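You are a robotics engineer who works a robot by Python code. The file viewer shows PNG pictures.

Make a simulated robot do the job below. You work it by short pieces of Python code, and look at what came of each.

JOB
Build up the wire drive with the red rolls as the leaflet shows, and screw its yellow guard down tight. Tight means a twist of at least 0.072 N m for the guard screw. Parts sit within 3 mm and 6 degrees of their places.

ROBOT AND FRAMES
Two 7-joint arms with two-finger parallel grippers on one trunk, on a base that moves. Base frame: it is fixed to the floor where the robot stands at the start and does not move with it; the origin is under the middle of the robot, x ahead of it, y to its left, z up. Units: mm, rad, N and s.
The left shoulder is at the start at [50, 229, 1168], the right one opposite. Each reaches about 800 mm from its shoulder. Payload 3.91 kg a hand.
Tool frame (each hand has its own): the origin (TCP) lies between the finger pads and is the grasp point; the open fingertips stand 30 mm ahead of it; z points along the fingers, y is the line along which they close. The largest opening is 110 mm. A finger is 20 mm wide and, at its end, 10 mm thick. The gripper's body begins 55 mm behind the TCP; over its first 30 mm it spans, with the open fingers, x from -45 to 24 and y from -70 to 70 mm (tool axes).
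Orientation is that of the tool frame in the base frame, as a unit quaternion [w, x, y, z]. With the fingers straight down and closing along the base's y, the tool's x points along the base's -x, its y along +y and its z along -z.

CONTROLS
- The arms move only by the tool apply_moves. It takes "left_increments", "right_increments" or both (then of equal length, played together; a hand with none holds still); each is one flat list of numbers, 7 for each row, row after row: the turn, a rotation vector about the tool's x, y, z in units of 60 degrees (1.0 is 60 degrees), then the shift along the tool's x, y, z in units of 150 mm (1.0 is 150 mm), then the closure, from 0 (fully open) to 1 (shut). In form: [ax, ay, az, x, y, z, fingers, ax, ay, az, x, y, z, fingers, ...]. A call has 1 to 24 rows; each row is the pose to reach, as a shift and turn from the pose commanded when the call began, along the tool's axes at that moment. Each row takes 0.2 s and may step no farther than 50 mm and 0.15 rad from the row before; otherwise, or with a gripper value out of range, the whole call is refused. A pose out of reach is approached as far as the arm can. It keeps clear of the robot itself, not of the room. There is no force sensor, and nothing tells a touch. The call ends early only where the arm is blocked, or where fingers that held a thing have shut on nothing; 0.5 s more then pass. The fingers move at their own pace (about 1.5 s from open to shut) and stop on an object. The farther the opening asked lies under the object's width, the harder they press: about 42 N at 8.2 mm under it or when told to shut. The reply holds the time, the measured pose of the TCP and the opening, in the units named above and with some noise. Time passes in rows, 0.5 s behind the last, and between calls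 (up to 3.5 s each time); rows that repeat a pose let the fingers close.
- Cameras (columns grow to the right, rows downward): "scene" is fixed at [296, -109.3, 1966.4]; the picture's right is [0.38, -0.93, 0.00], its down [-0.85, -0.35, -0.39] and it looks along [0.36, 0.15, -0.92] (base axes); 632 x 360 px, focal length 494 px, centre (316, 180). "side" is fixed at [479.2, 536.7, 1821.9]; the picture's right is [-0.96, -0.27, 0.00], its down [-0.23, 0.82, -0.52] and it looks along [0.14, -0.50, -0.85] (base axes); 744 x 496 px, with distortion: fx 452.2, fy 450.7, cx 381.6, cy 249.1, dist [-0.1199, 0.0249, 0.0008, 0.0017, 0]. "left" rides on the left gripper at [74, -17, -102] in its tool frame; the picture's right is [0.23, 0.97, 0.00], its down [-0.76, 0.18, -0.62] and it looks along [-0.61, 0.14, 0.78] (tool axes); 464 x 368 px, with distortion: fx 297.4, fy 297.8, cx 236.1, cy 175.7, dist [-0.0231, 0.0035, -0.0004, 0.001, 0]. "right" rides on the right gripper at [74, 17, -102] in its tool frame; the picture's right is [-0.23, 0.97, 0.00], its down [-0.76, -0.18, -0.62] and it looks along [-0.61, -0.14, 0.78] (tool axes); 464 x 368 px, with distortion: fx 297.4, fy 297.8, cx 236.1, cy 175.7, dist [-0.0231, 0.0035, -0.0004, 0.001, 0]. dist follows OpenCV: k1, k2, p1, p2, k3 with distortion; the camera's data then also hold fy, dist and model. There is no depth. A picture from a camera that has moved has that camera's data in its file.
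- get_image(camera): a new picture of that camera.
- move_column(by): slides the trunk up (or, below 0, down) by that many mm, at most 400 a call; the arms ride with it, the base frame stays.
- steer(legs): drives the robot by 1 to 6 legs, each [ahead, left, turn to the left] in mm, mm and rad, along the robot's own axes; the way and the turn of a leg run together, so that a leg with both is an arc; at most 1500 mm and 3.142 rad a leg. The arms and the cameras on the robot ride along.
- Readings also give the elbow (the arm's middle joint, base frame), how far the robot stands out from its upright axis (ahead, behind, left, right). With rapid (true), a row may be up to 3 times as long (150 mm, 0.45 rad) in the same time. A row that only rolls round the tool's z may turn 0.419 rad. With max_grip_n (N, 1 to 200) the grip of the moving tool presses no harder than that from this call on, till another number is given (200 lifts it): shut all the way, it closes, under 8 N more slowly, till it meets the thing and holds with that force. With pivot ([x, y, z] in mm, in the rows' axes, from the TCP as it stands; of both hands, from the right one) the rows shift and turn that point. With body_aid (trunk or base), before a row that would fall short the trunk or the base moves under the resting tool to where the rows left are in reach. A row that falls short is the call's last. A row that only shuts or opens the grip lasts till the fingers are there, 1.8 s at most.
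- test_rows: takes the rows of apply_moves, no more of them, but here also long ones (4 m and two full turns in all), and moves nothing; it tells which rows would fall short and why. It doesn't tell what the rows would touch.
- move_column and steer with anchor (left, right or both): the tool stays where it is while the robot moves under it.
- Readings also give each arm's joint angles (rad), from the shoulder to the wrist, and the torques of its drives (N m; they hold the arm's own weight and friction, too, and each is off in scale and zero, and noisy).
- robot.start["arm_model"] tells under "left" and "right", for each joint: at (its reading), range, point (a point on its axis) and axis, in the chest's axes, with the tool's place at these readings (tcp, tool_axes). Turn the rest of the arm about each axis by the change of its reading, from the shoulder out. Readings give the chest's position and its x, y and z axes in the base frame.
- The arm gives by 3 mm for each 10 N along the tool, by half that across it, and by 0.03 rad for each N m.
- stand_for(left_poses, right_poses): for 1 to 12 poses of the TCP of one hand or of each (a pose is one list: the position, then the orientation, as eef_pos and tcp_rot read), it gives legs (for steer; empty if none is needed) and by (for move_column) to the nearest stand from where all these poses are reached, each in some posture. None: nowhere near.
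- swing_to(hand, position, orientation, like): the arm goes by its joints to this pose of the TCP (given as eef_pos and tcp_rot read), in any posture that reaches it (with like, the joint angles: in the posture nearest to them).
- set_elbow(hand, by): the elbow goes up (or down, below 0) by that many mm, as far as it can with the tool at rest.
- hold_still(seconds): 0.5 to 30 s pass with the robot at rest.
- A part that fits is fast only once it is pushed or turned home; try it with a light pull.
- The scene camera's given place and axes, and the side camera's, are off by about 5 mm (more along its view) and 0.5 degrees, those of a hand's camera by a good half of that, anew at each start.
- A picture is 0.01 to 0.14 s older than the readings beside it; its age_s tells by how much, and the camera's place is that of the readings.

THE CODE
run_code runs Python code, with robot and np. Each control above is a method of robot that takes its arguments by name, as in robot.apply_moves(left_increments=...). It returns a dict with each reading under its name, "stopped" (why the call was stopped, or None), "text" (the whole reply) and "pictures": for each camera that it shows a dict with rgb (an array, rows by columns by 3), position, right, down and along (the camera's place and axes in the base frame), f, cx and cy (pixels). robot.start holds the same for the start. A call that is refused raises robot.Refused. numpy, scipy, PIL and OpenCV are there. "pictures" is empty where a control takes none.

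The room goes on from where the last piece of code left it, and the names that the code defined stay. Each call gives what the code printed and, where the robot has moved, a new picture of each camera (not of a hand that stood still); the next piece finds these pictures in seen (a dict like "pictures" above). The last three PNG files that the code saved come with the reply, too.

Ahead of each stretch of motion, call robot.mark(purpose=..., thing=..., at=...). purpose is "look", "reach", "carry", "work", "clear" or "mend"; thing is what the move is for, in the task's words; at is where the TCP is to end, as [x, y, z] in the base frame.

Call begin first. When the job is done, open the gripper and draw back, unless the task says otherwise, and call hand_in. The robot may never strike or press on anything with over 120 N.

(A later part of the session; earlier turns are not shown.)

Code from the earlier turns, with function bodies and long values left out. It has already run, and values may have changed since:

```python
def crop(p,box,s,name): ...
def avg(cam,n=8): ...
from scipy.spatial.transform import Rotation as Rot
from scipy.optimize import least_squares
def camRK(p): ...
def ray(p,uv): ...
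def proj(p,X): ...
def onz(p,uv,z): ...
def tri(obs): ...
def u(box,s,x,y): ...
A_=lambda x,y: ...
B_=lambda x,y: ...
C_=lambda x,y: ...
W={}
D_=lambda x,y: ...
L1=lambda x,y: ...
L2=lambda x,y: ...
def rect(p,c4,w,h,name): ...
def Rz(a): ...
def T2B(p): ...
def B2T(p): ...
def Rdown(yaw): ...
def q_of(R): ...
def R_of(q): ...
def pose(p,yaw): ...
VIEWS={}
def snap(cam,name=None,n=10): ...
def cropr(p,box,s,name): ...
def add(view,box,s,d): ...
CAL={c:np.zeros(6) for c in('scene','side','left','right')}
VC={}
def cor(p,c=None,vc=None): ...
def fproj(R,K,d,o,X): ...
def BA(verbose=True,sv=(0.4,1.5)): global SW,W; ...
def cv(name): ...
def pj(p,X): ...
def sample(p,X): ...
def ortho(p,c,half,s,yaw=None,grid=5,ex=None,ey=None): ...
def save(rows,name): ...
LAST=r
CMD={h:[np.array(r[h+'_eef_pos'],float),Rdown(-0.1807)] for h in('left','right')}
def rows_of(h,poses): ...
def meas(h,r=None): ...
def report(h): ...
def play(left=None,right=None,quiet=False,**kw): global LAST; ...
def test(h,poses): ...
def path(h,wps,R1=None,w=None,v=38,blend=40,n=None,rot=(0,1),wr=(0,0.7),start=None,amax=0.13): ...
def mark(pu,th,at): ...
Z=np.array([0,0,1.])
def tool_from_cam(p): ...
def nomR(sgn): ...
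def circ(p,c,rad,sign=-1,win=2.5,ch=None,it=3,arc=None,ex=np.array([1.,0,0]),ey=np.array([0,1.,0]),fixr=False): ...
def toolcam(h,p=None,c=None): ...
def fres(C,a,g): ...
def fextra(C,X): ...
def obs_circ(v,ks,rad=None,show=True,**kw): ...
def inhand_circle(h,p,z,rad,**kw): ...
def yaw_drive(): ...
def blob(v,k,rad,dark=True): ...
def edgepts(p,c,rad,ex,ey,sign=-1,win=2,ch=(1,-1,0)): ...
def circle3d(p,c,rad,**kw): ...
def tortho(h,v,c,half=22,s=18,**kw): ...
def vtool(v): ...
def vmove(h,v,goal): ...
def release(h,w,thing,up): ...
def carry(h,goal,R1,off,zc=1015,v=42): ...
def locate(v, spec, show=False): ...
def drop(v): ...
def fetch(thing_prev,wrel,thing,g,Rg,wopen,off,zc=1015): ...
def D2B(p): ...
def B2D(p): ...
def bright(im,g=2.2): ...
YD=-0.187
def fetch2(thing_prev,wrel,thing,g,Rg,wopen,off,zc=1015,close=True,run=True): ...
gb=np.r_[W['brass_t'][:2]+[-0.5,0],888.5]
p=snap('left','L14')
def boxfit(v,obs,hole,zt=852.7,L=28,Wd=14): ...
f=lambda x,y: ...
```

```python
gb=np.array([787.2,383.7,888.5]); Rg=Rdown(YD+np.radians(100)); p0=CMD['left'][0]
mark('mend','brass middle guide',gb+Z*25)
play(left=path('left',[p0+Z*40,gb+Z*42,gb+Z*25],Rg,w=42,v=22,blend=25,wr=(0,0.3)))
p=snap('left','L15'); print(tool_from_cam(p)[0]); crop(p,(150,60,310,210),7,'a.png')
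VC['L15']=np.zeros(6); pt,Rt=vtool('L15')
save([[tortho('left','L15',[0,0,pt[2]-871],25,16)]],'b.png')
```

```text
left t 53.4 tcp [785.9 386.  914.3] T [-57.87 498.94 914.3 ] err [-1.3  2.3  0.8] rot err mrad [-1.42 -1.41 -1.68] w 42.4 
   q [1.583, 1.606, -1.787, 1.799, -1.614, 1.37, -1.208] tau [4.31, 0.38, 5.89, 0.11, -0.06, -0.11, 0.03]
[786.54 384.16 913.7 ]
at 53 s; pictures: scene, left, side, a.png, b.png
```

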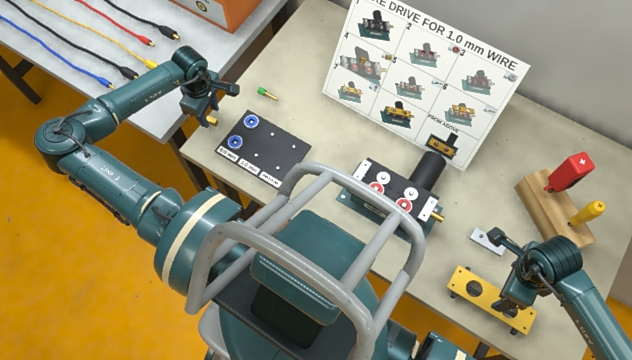

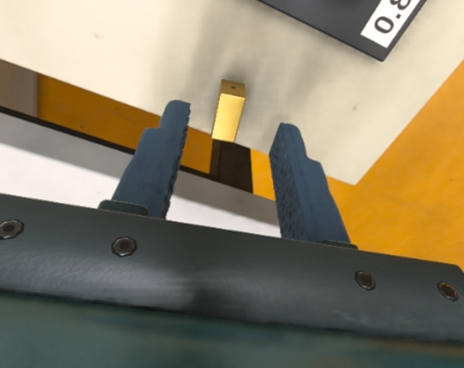

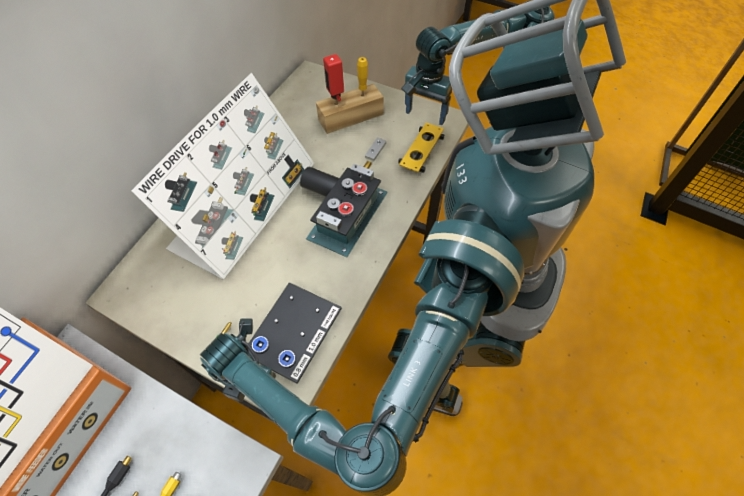

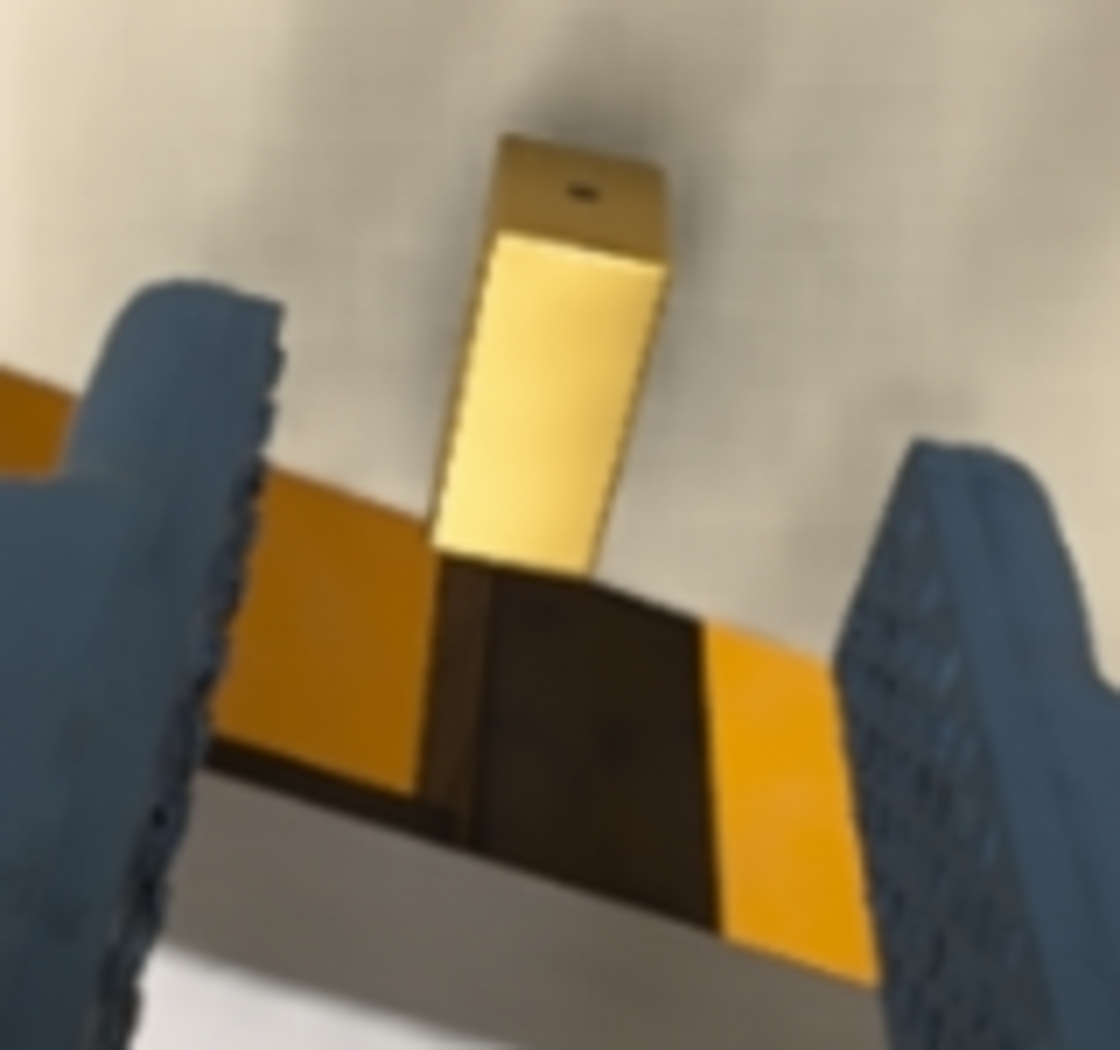

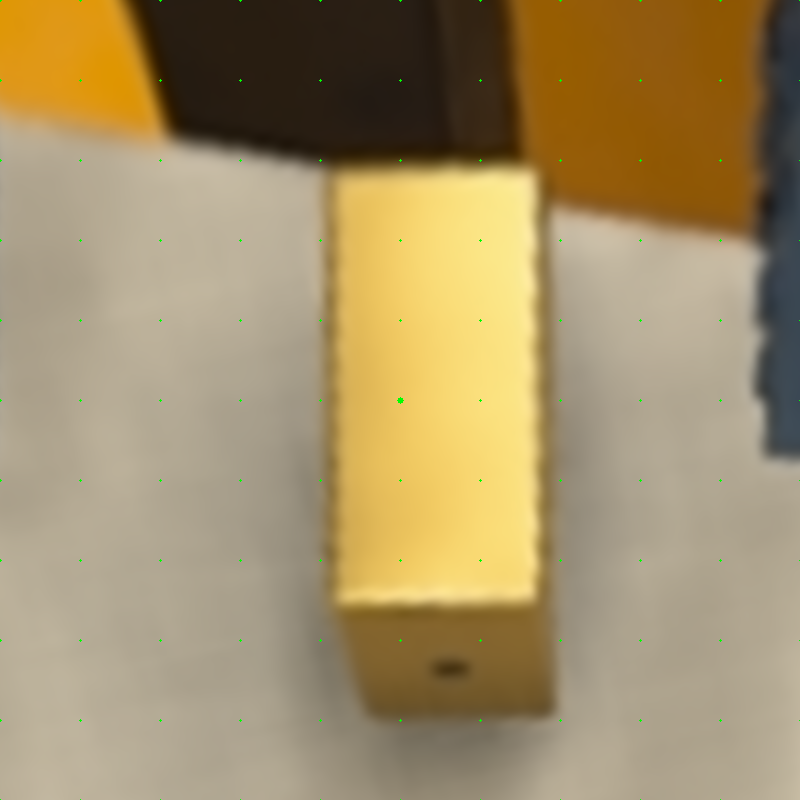

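```python
c=CMD['left'][0]+Rg@np.array([-1.0,-2.2,25.2])
mark('mend','brass middle guide',c)
ps=path('left',[c],v=10); play(left=ps+[(c,Rg,0)],max_grip_n=18)
p=snap('left','L16'); print(tool_from_cam(p)[0]); crop(p,(170,70,300,190),8,'a.png')
save([[tortho('left','L16',[0,0,17.7],22,16),ortho(toolcam('left',p),[14,0,25],22,16,ex=-Z,ey=np.array([0,1.,0]))]],'b.png')
```

```text
left t 56.5 tcp [789.6 385.3 889.1] T [-54.1  498.94 889.1 ] err [0.19 0.63 0.8 ] rot err mrad [-1.42 -1.41 -1.68] w 13.4 
   q [1.532, 1.576, -1.82, 1.766, -1.625, 1.288, -1.208] tau [4.82, 0.9, 5.97, -0.1, 0.09, -0.06, -0.01]
[788.96 385.39 888.76]
at 57 s; pictures: scene, left, side, a.png, b.png
```

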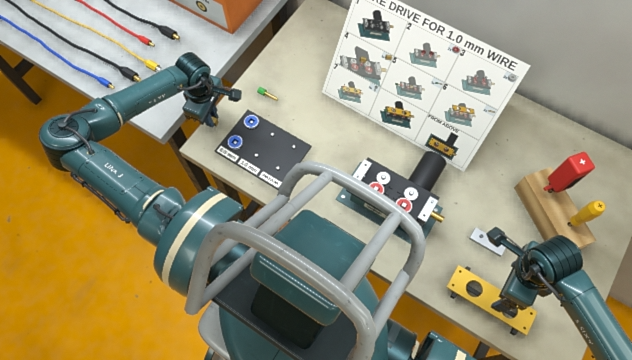

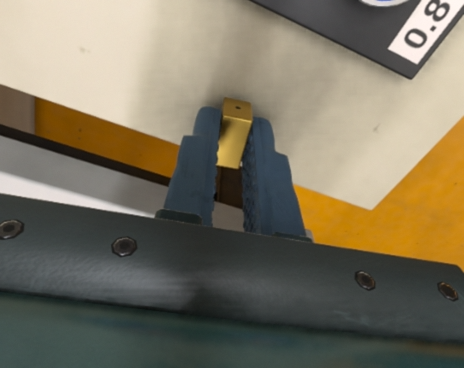

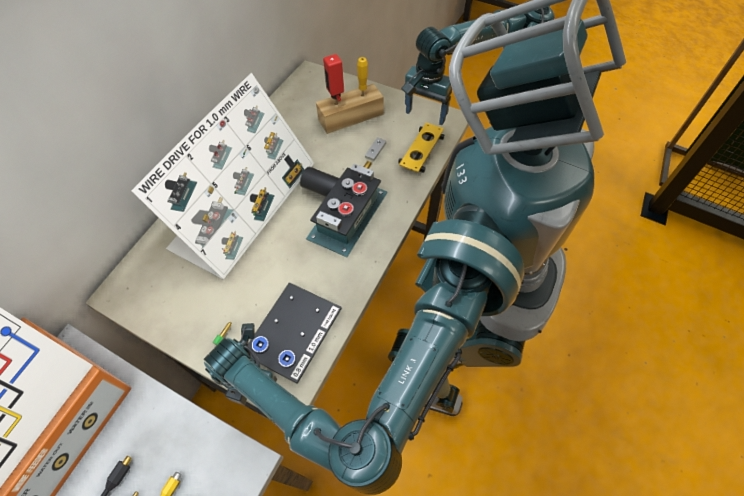

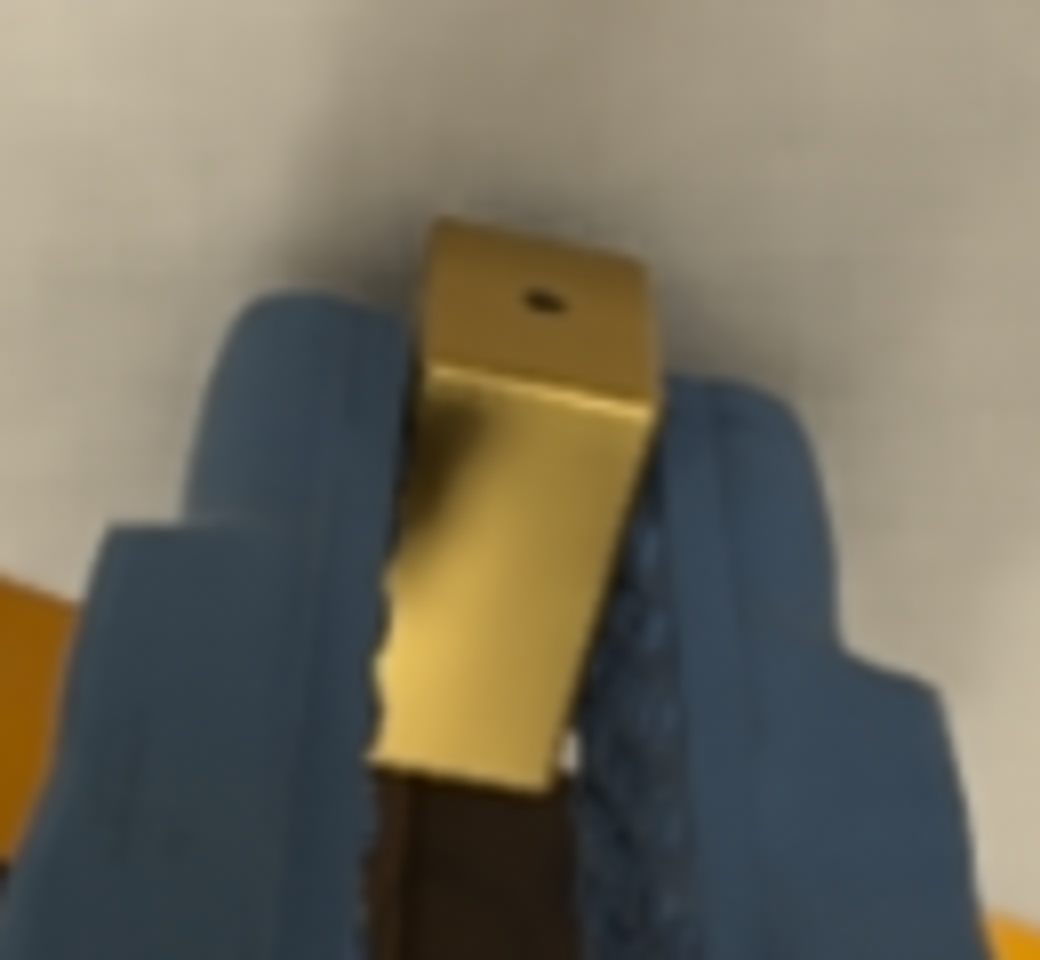

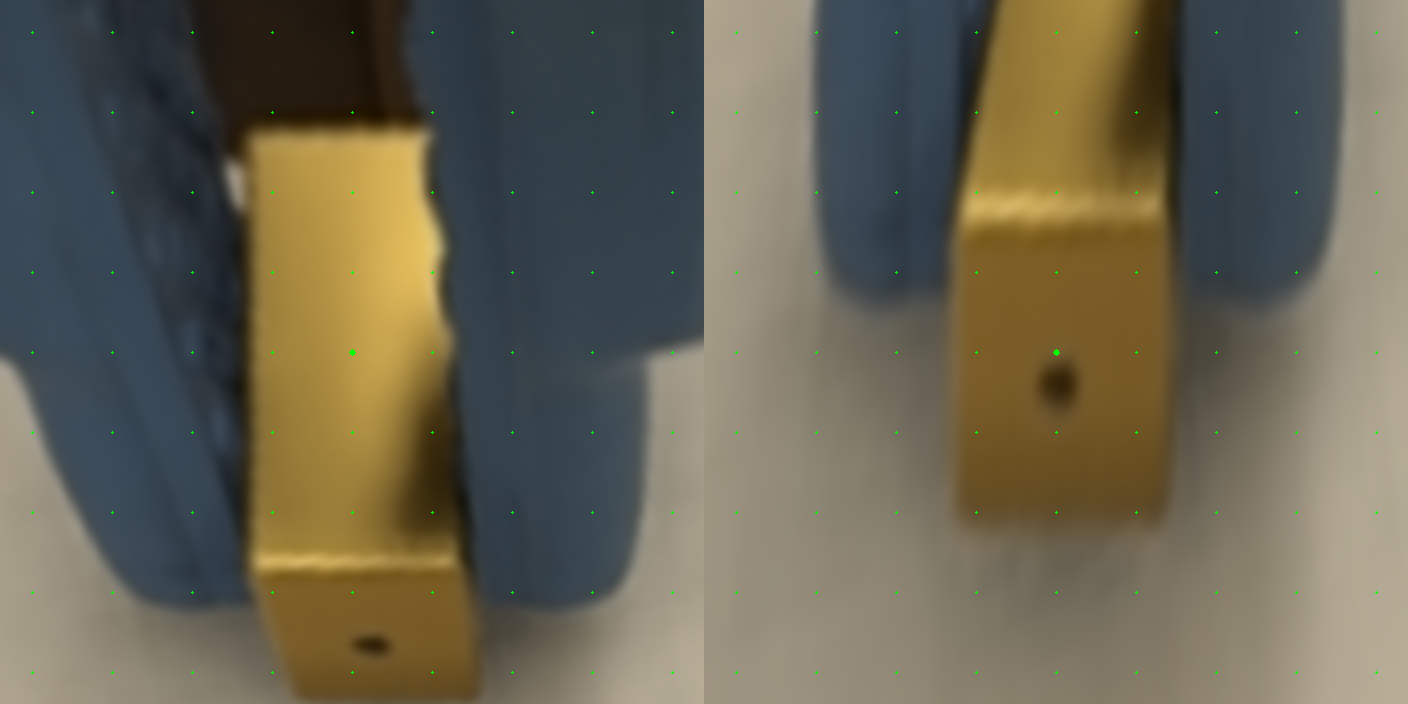

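```python
def carry2(h,goal,R1,off,zc=1020,v=38,tail=(30,20,12,6,2,0),w=None):
    p0=CMD[h][0]; c=np.array(goal)-off
    ps=path(h,[np.r_[p0[:2],zc],np.r_[c[:2],max(zc+5,c[2]+tail[0]+25)],c+Z*(tail[0]+4)],R1,blend=70,rot=(0.1,0.9),v=v,w=w)
    return ps[:-1]+[(c+Z*z,R1,ps[-1][2]) for z in tail]
ihb=np.array([0.0,-0.3,36.3]); R1=Rdown(YD+np.pi/2)
hv=D2B([0.2,0,-17.5])-R1@ihb
ps=carry2('left',hv,R1,np.array([0.3,0,0]),tail=(28,18,10,4,0),v=40); print(len(ps)); test('left',ps)
mark('carry','brass middle guide',hv)
play(left=ps)
p=snap('left','L17'); crop(p,(0,0,464,280),3,'a.png')
save([[tortho('left','L17',[0,0,17.7],22,16),ortho(toolcam('left',p),[14,0,25],22,16,ex=-Z,ey=np.array([0,1.,0]))]],'b.png')
```

```text
24
every row is in reach
left t 61.7 tcp [ 744.  -109.6  962.5] T [ -6.9    4.19 962.5 ] err [-1.5   0.61 -0.7 ] rot err mrad [ 2.82 -0.26  5.68] w 13.4 
   q [1.667, 0.291, -1.721, 1.782, -1.506, 1.435, -0.093] tau [10.38, 0.79, 6.24, -0.84, 0.0, -0.08, -0.05]
at 62 s; pictures: scene, left, side, a.png, b.png
```

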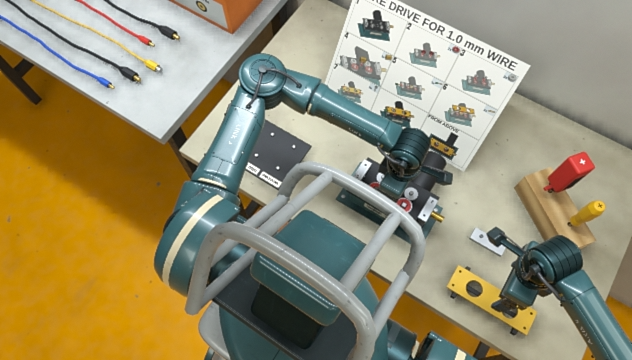

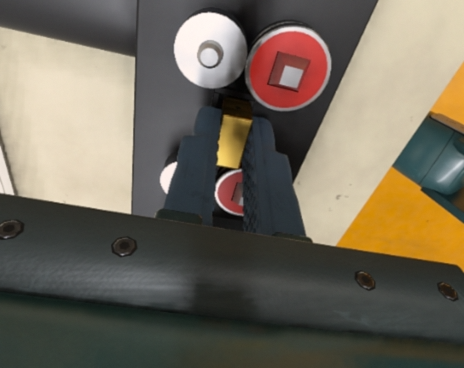

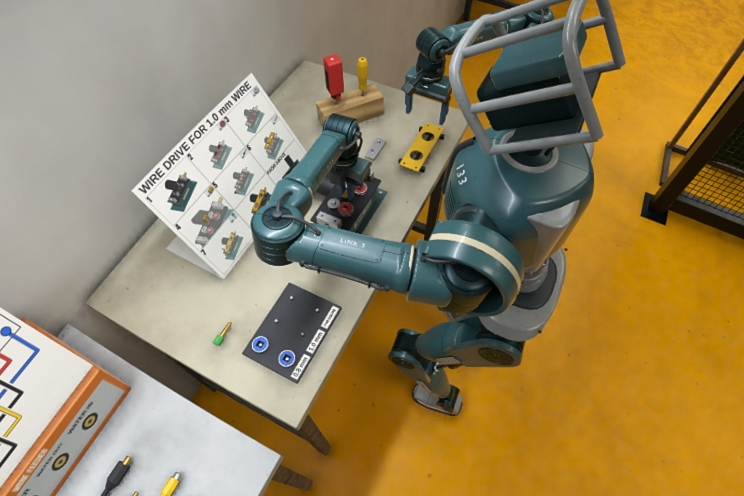

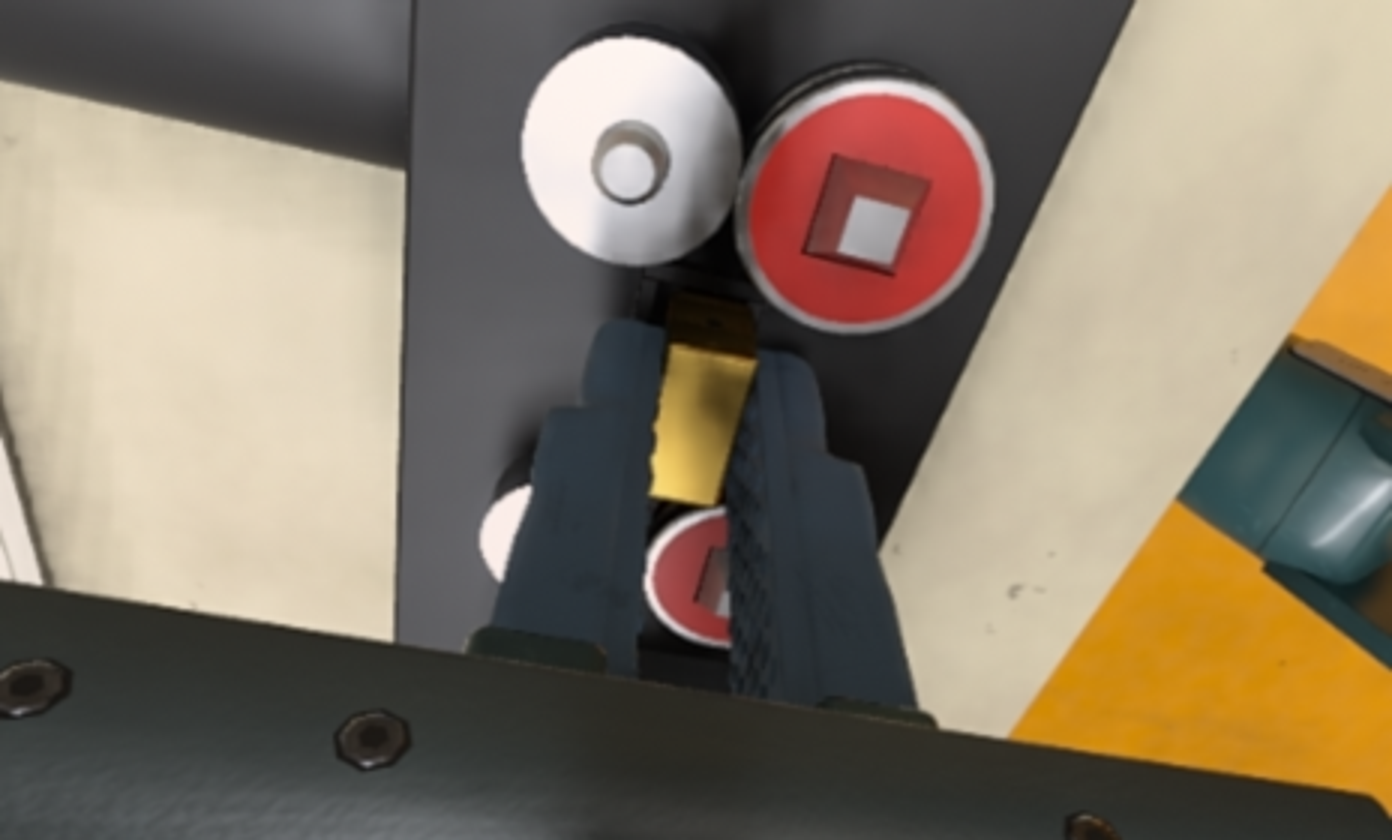

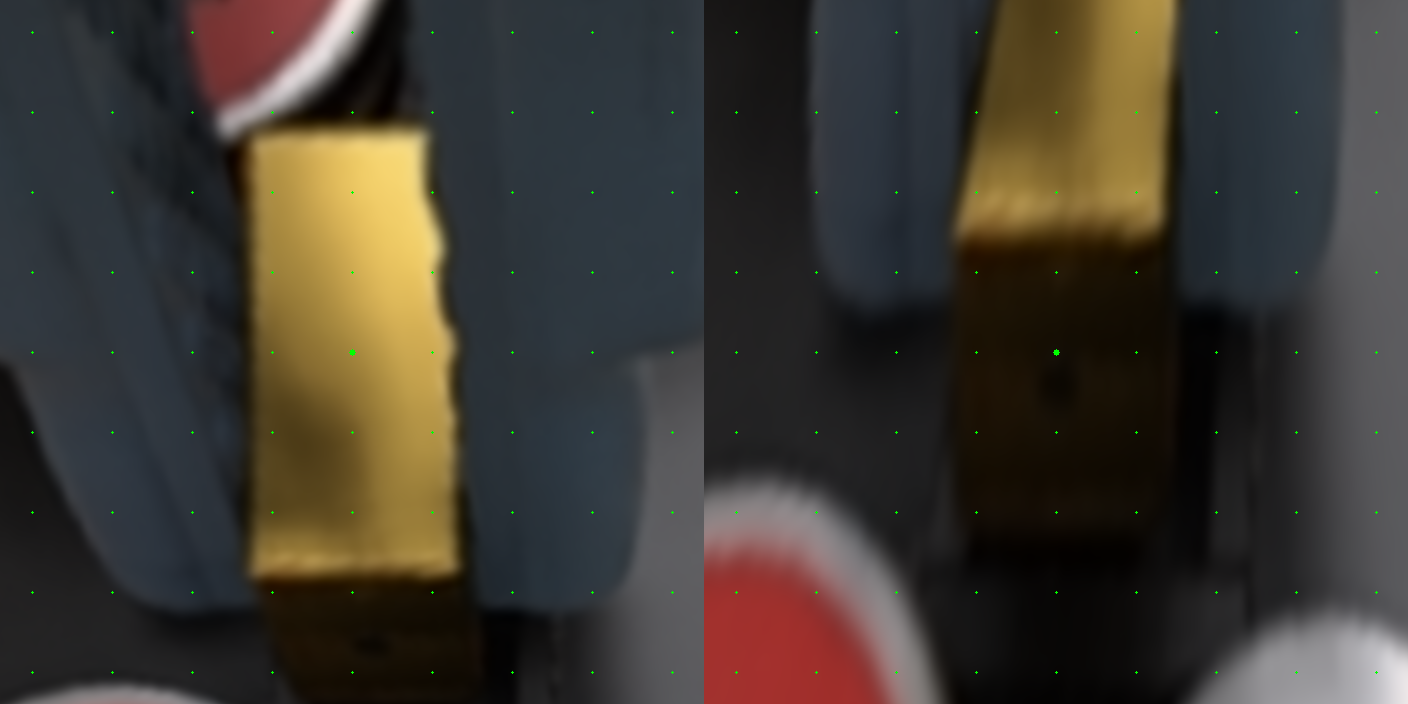

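```python
obs_circ('L17',['roll_r'],rad=16.4,ch=[1,-1,0]); obs_circ('L17',['prs_r'],rad=15)
obs_circ('L17',['roll_l'],rad=16.45,ch=[1,-1,0],arc=np.arange(-85,50,2.),fixr=True)
add('L17',(0,0),3,dict(sq_r=(874,231)))
BA(False,sv=(0.6,2)); DC=(W['hole_nr']+W['hole_fl'])/2; print(CAL['left'],VC['L17'])
for k in ['prs_r','roll_r','roll_l']: print(k,W[k],B2D(W[k]),SW[k])
pt,Rt=vtool('L17'); print(pt-CMD['left'][0],B2D(pt+Rt@ihb),Rot.from_matrix(Rt@Rdown(YD+np.pi/2).T).as_rotvec()*1000)
def gam(im,g=0.45): return (255*(im/255.)**g).astype(np.uint8)
save([[gam(ortho(cv(v),D2B([0,0,-21.3]),(20,25),13,yaw=YD)) for v in('L17','L12')]],'a.png')
save([[gam(ortho(cv('L17'),D2B([0,0,-24]),(60,90),7,yaw=YD,grid=10))]],'b.png')
```

```text
L17 roll_r [ 721.28 -141.74  936.76] [0.42 0.09 0.  ] 16.6 0.05 90
L17 prs_r [ 754.65 -148.47  937.51] [ 1.08 -0.64  0.  ] 15.15 0.05 76
L17 roll_l [734.75 -70.36 936.56] [0.52 1.22 0.  ] 16.45 0.05 64
[ 1.98  0.13  2.05 -1.2  -2.36 -1.56] [ 0.33 -0.34  0.77 -1.12 -0.55 -0.2 ]
prs_r [ 754.2  -148.29  936.47] [ 15.06 -35.86  -7.82] [0.35 0.28 0.61]
roll_r [ 721.05 -141.84  936.6 ] [-18.71 -35.69  -7.69] [0.31 0.26 0.57]
roll_l [734.36 -71.57 936.61] [-18.69  35.84  -7.67] [0.32 0.27 0.58]
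[-1.42 -0.51  0.44] [ -1.47  -0.78 -16.95] [ 0.7  -2.71  4.21]
at 62 s; pictures: a.png, b.png
```

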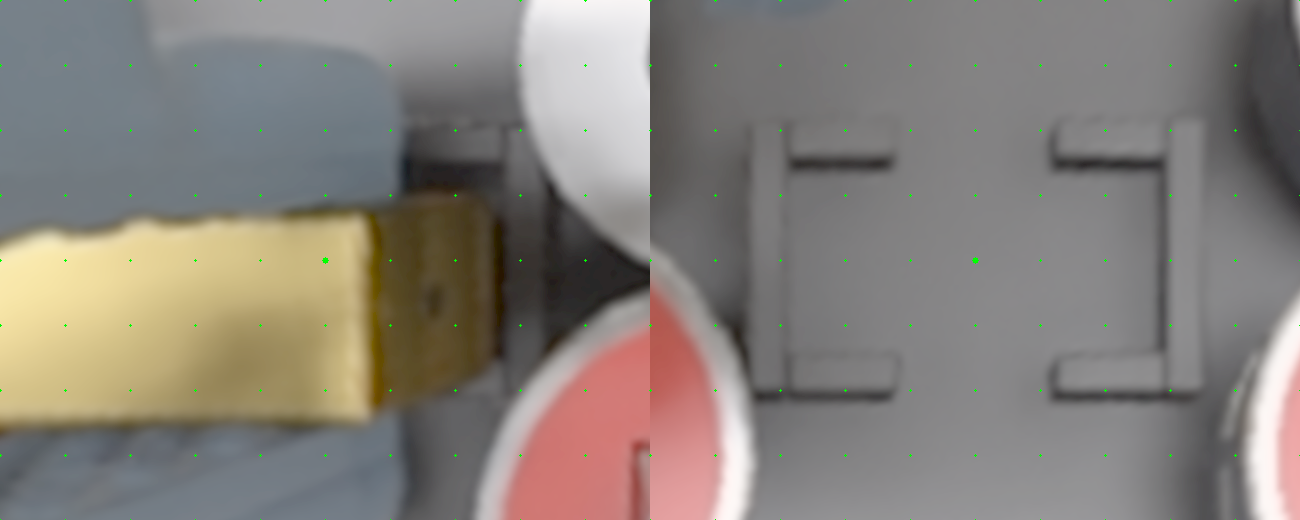

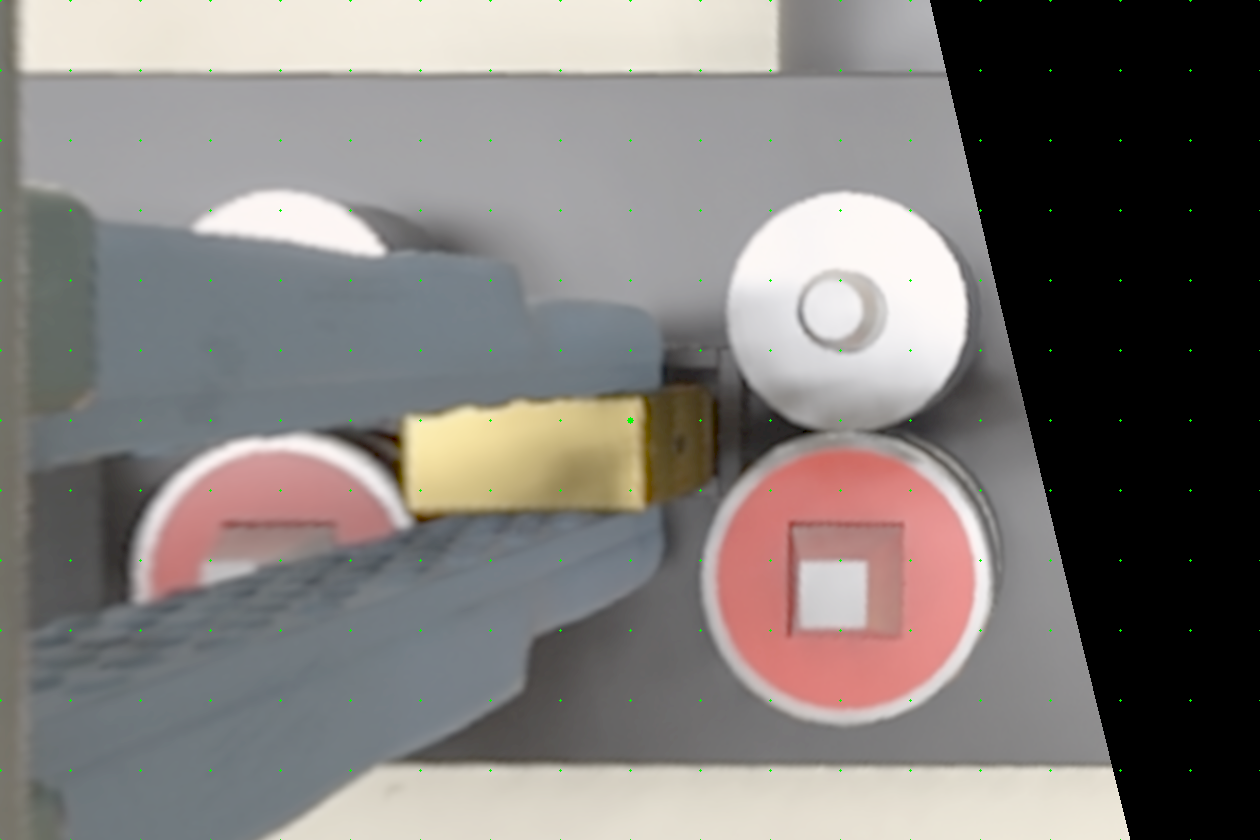

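```python
c=CMD['left'][0]+Rz(YD)@np.array([1.55,0.9,-2.0]); R1=Rz(-0.004)@CMD['left'][1]
mark('carry','brass middle guide',c-Z*5)
play(left=[(c,R1,0)])
p=snap('left','L18')
def reg_rolls90(v):
    obs_circ(v,['roll_r'],rad=16.4,ch=[1,-1,0],show=False); obs_circ(v,['prs_r'],rad=15,show=False)
    obs_circ(v,['roll_l'],rad=16.45,ch=[1,-1,0],arc=np.arange(-85,50,2.),fixr=True,show=False); return locate(v,[])
pt,Rt=reg_rolls90('L18'); print(B2D(pt+Rt@ihb))
save([[gam(ortho(cv('L18'),D2B([0,0,-20.2]),(20,25),20,yaw=YD))]],'a.png')
```

```text
left t 62.2 tcp [ 746.4 -109.5  961.5] T [ -4.56   4.73 961.5 ] err [-0.79  0.12  0.3 ] rot err mrad [ 2.82 -0.27  1.23] w 13.4 
   q [1.665, 0.293, -1.723, 1.777, -1.51, 1.433, -0.108] tau [10.44, 0.93, 6.19, -0.74, -0.05, -0.11, -0.03]
view L18 corr [ 0.31 -0.19  0.43 -0.59 -0.09 -0.48] tool [ 746.09 -109.87  962.01] tool-cmd [-1.1  -0.25  0.82] rot [   1.     -0.13 1378.62]
[  0.23   0.41 -18.58]
at 62 s; pictures: scene, side, a.png
```

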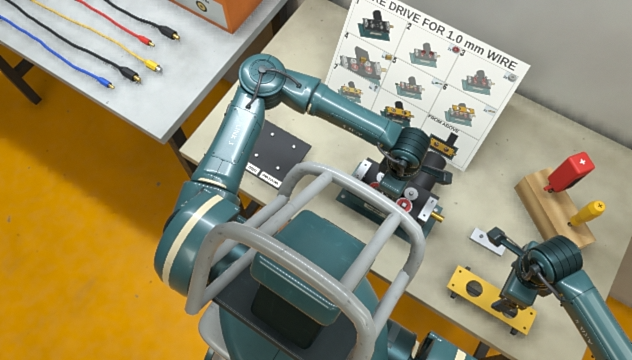

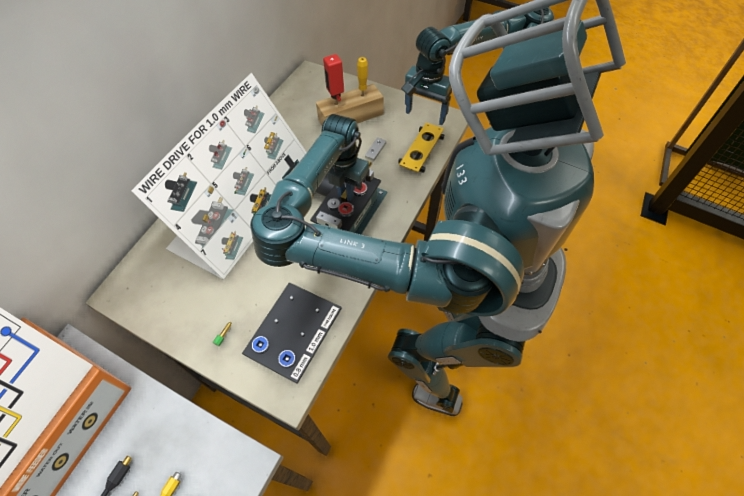

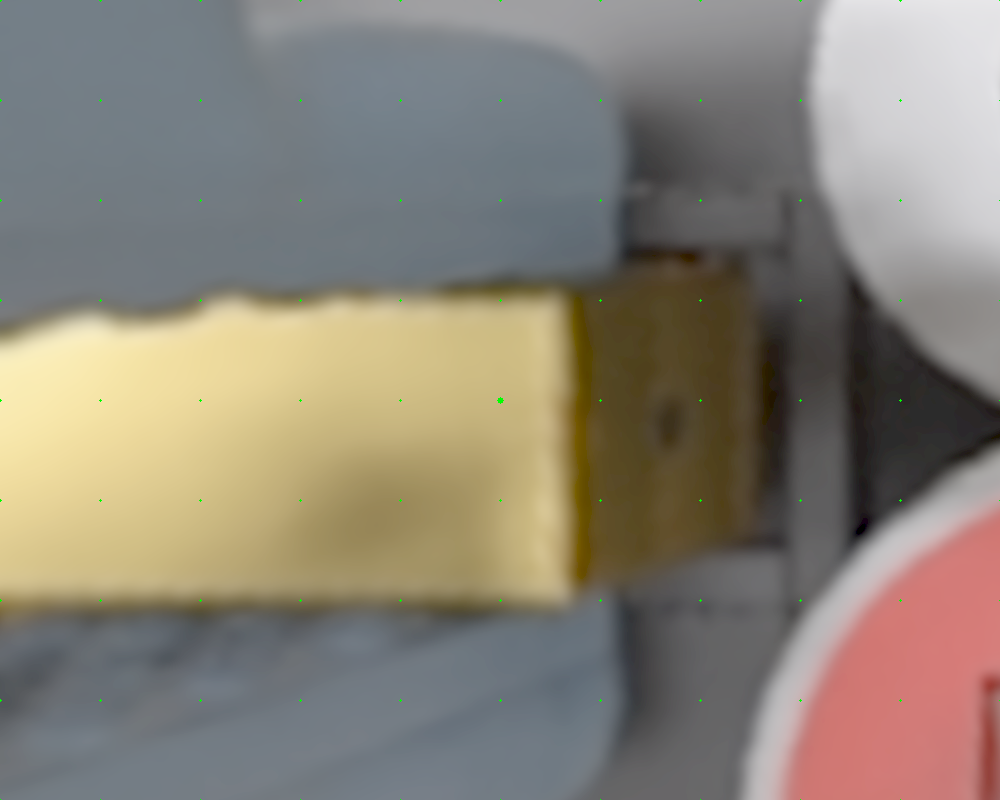

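```python
c=CMD['left'][0]+Rz(YD)@np.array([-0.1,-0.35,-6.5])
mark('carry','brass middle guide',c)
play(left=[(c+Z*z,R1,0) for z in(5.3,3.5,1.5,0)])
p=snap('left','L19')
pt,Rt=reg_rolls90('L19'); print(B2D(pt+Rt@ihb))
save([[gam(ortho(cv('L19'),D2B([0,0,-20.2]),(22,25),14,yaw=YD)),tortho('left','L19',[0,0,17.7],22,14)]],'a.png')
print(W['green'],W['tip'])
save([[ortho(cv(v),(W['green']*0.6+W['tip']*0.4),(20,45),11,yaw=YD)] for v in('SC','SD')],'b.png')
```

```text
left t 63.2 tcp [ 745.9 -109.7  957.5] T [ -5.01   4.45 957.5 ] err [-1.13  0.24  2.8 ] rot err mrad [-1.54 -1.27  1.23] w 13.4 
   q [1.656, 0.295, -1.726, 1.777, -1.518, 1.424, -0.108] tau [8.2, -0.43, 4.09, -0.93, -0.12, -0.2, -0.05]
view L19 corr [ 0.85  0.94 -0.13  1.04 -0.19 -1.53] tool [ 746.5  -110.16  958.06] tool-cmd [-0.53 -0.22  3.37] rot [  -4.67    1.38 1378.02]
[  0.8    0.03 -22.52]
[920.05 304.28 861.96] [912.71 255.16 858.59]
at 63 s; pictures: scene, left, side, a.png, b.png
```

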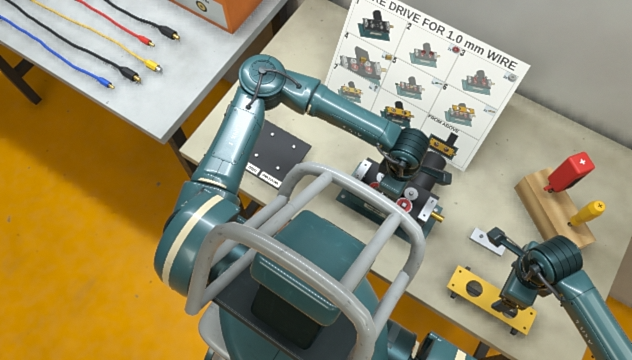

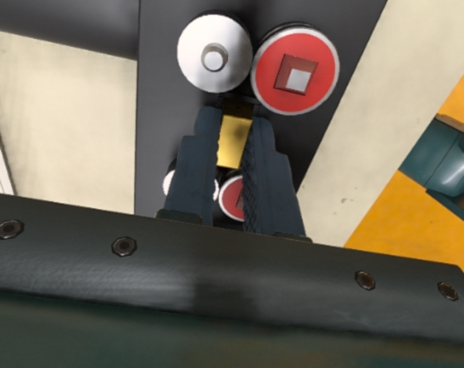

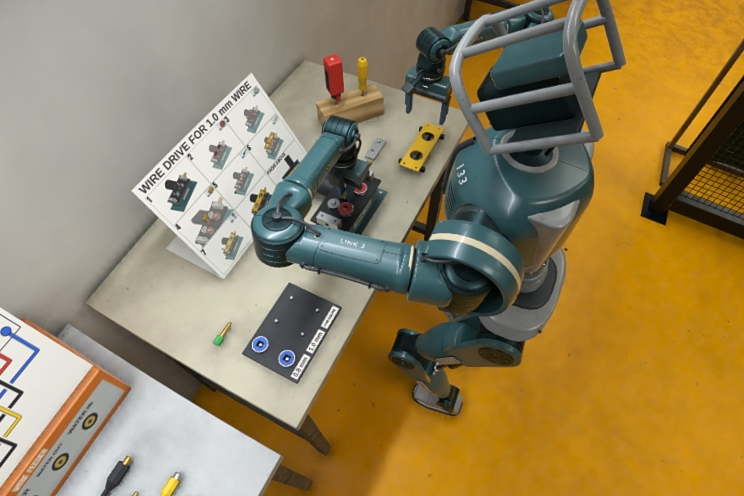

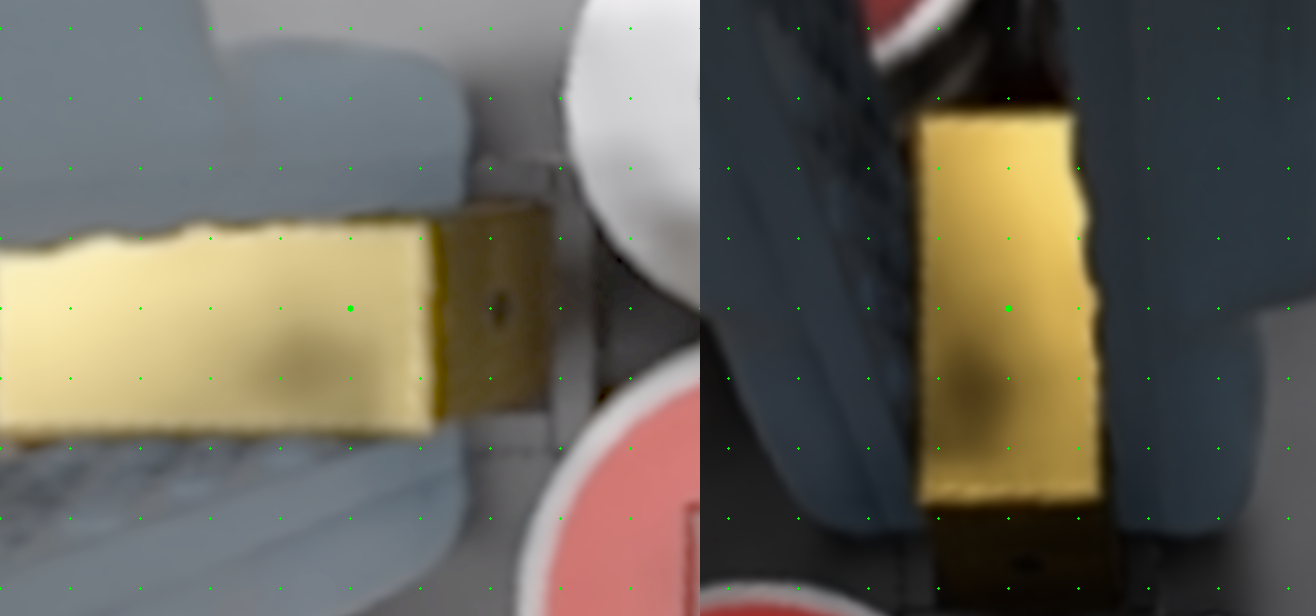

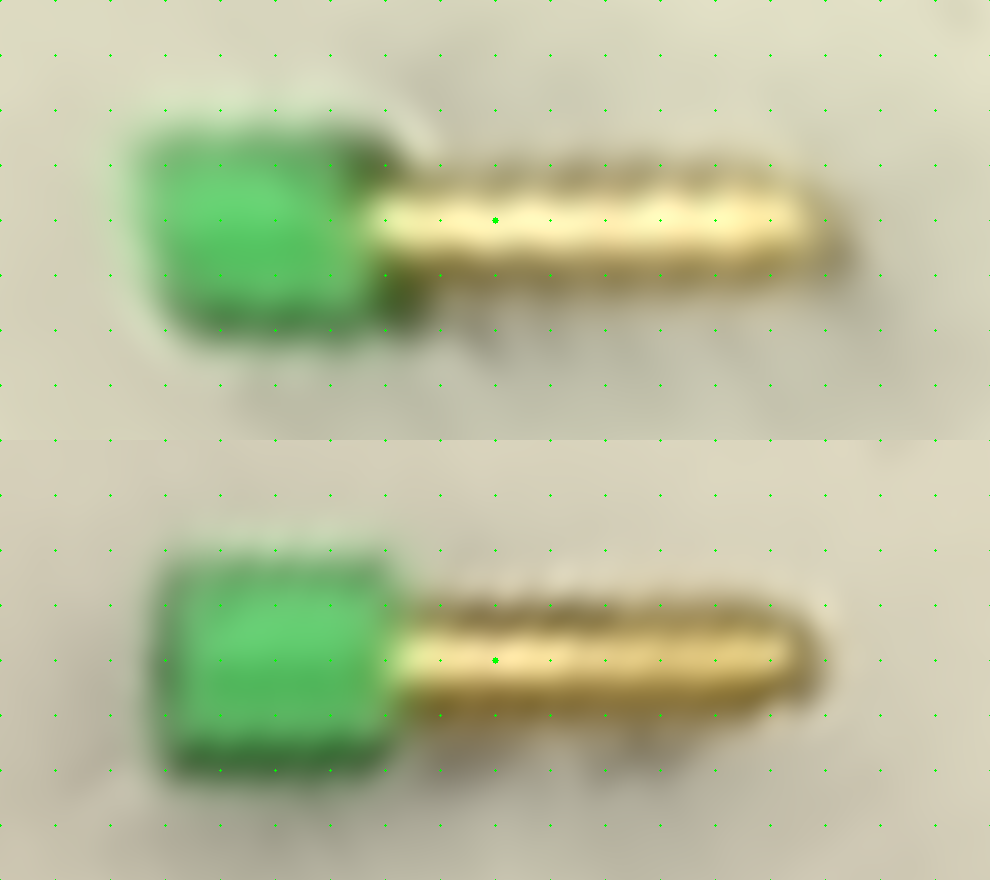

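```python
p0,R0=CMD['left']
mark('clear','brass middle guide',p0+Z*2)
play(left=[(p0+Z*2,R0,0),(p0+Z*2,R0,28)],quiet=True)
hv=W['green']+Rz(YD)@np.array([-45,-60,0]); hv[2]=965
ps=path('left',[np.r_[p0[:2],1025],hv-Rz(YD)@np.array([8,80,0])+Z*35,hv],Rdown(YD+np.pi/2),w=42,v=38,blend=70,wr=(0.25,0.6)); print(len(ps),np.array([B2D(x[0]) for x in ps]))
mark('reach','green inlet guide',hv)
play(left=ps)
p=snap('left','L20'); VC['L20']=np.zeros(6); crop(p,(0,0,464,280),3,'a.png')
save([[ortho(cv('L20'),(W['green']*0.6+W['tip']*0.4),(20,45),15,yaw=YD)]],'b.png')
q=snap('side'); crop(q,(305,160,395,240),12,'c.png')
```

```text
16 [[  0.89   0.49  19.72]
 [  0.89   0.49  34.33]
 [  1.12   2.24  56.03]
 [  4.09  24.47  72.82]
 [  8.9   60.44  75.49]
 [ 13.73  96.55  72.69]
 [ 18.56 132.64  69.67]
 [ 23.38 168.74  66.65]
 [ 28.21 204.83  63.64]
 [ 33.03 240.92  60.52]
 [ 37.66 276.84  55.76]
 [ 41.92 312.24  47.85]
 [ 44.89 339.65  38.21]
 [ 46.89 359.65  29.46]
 [ 48.22 372.99  23.63]
 [ 48.89 379.65  20.71]]
left t 67.8 tcp [863.8 254.1 965. ] T [ 43.2  383.82 965.  ] err [-0.88  0.41  0.  ] rot err mrad [-1.28  1.54 -2.77] w 40.9 
   q [1.662, 1.204, -1.726, 1.703, -1.546, 1.496, -1.084] tau [8.38, -0.86, 6.07, -0.29, -0.08, -0.08, -0.02]
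at 68 s; pictures: scene, left, side, a.png, b.png, c.png
```

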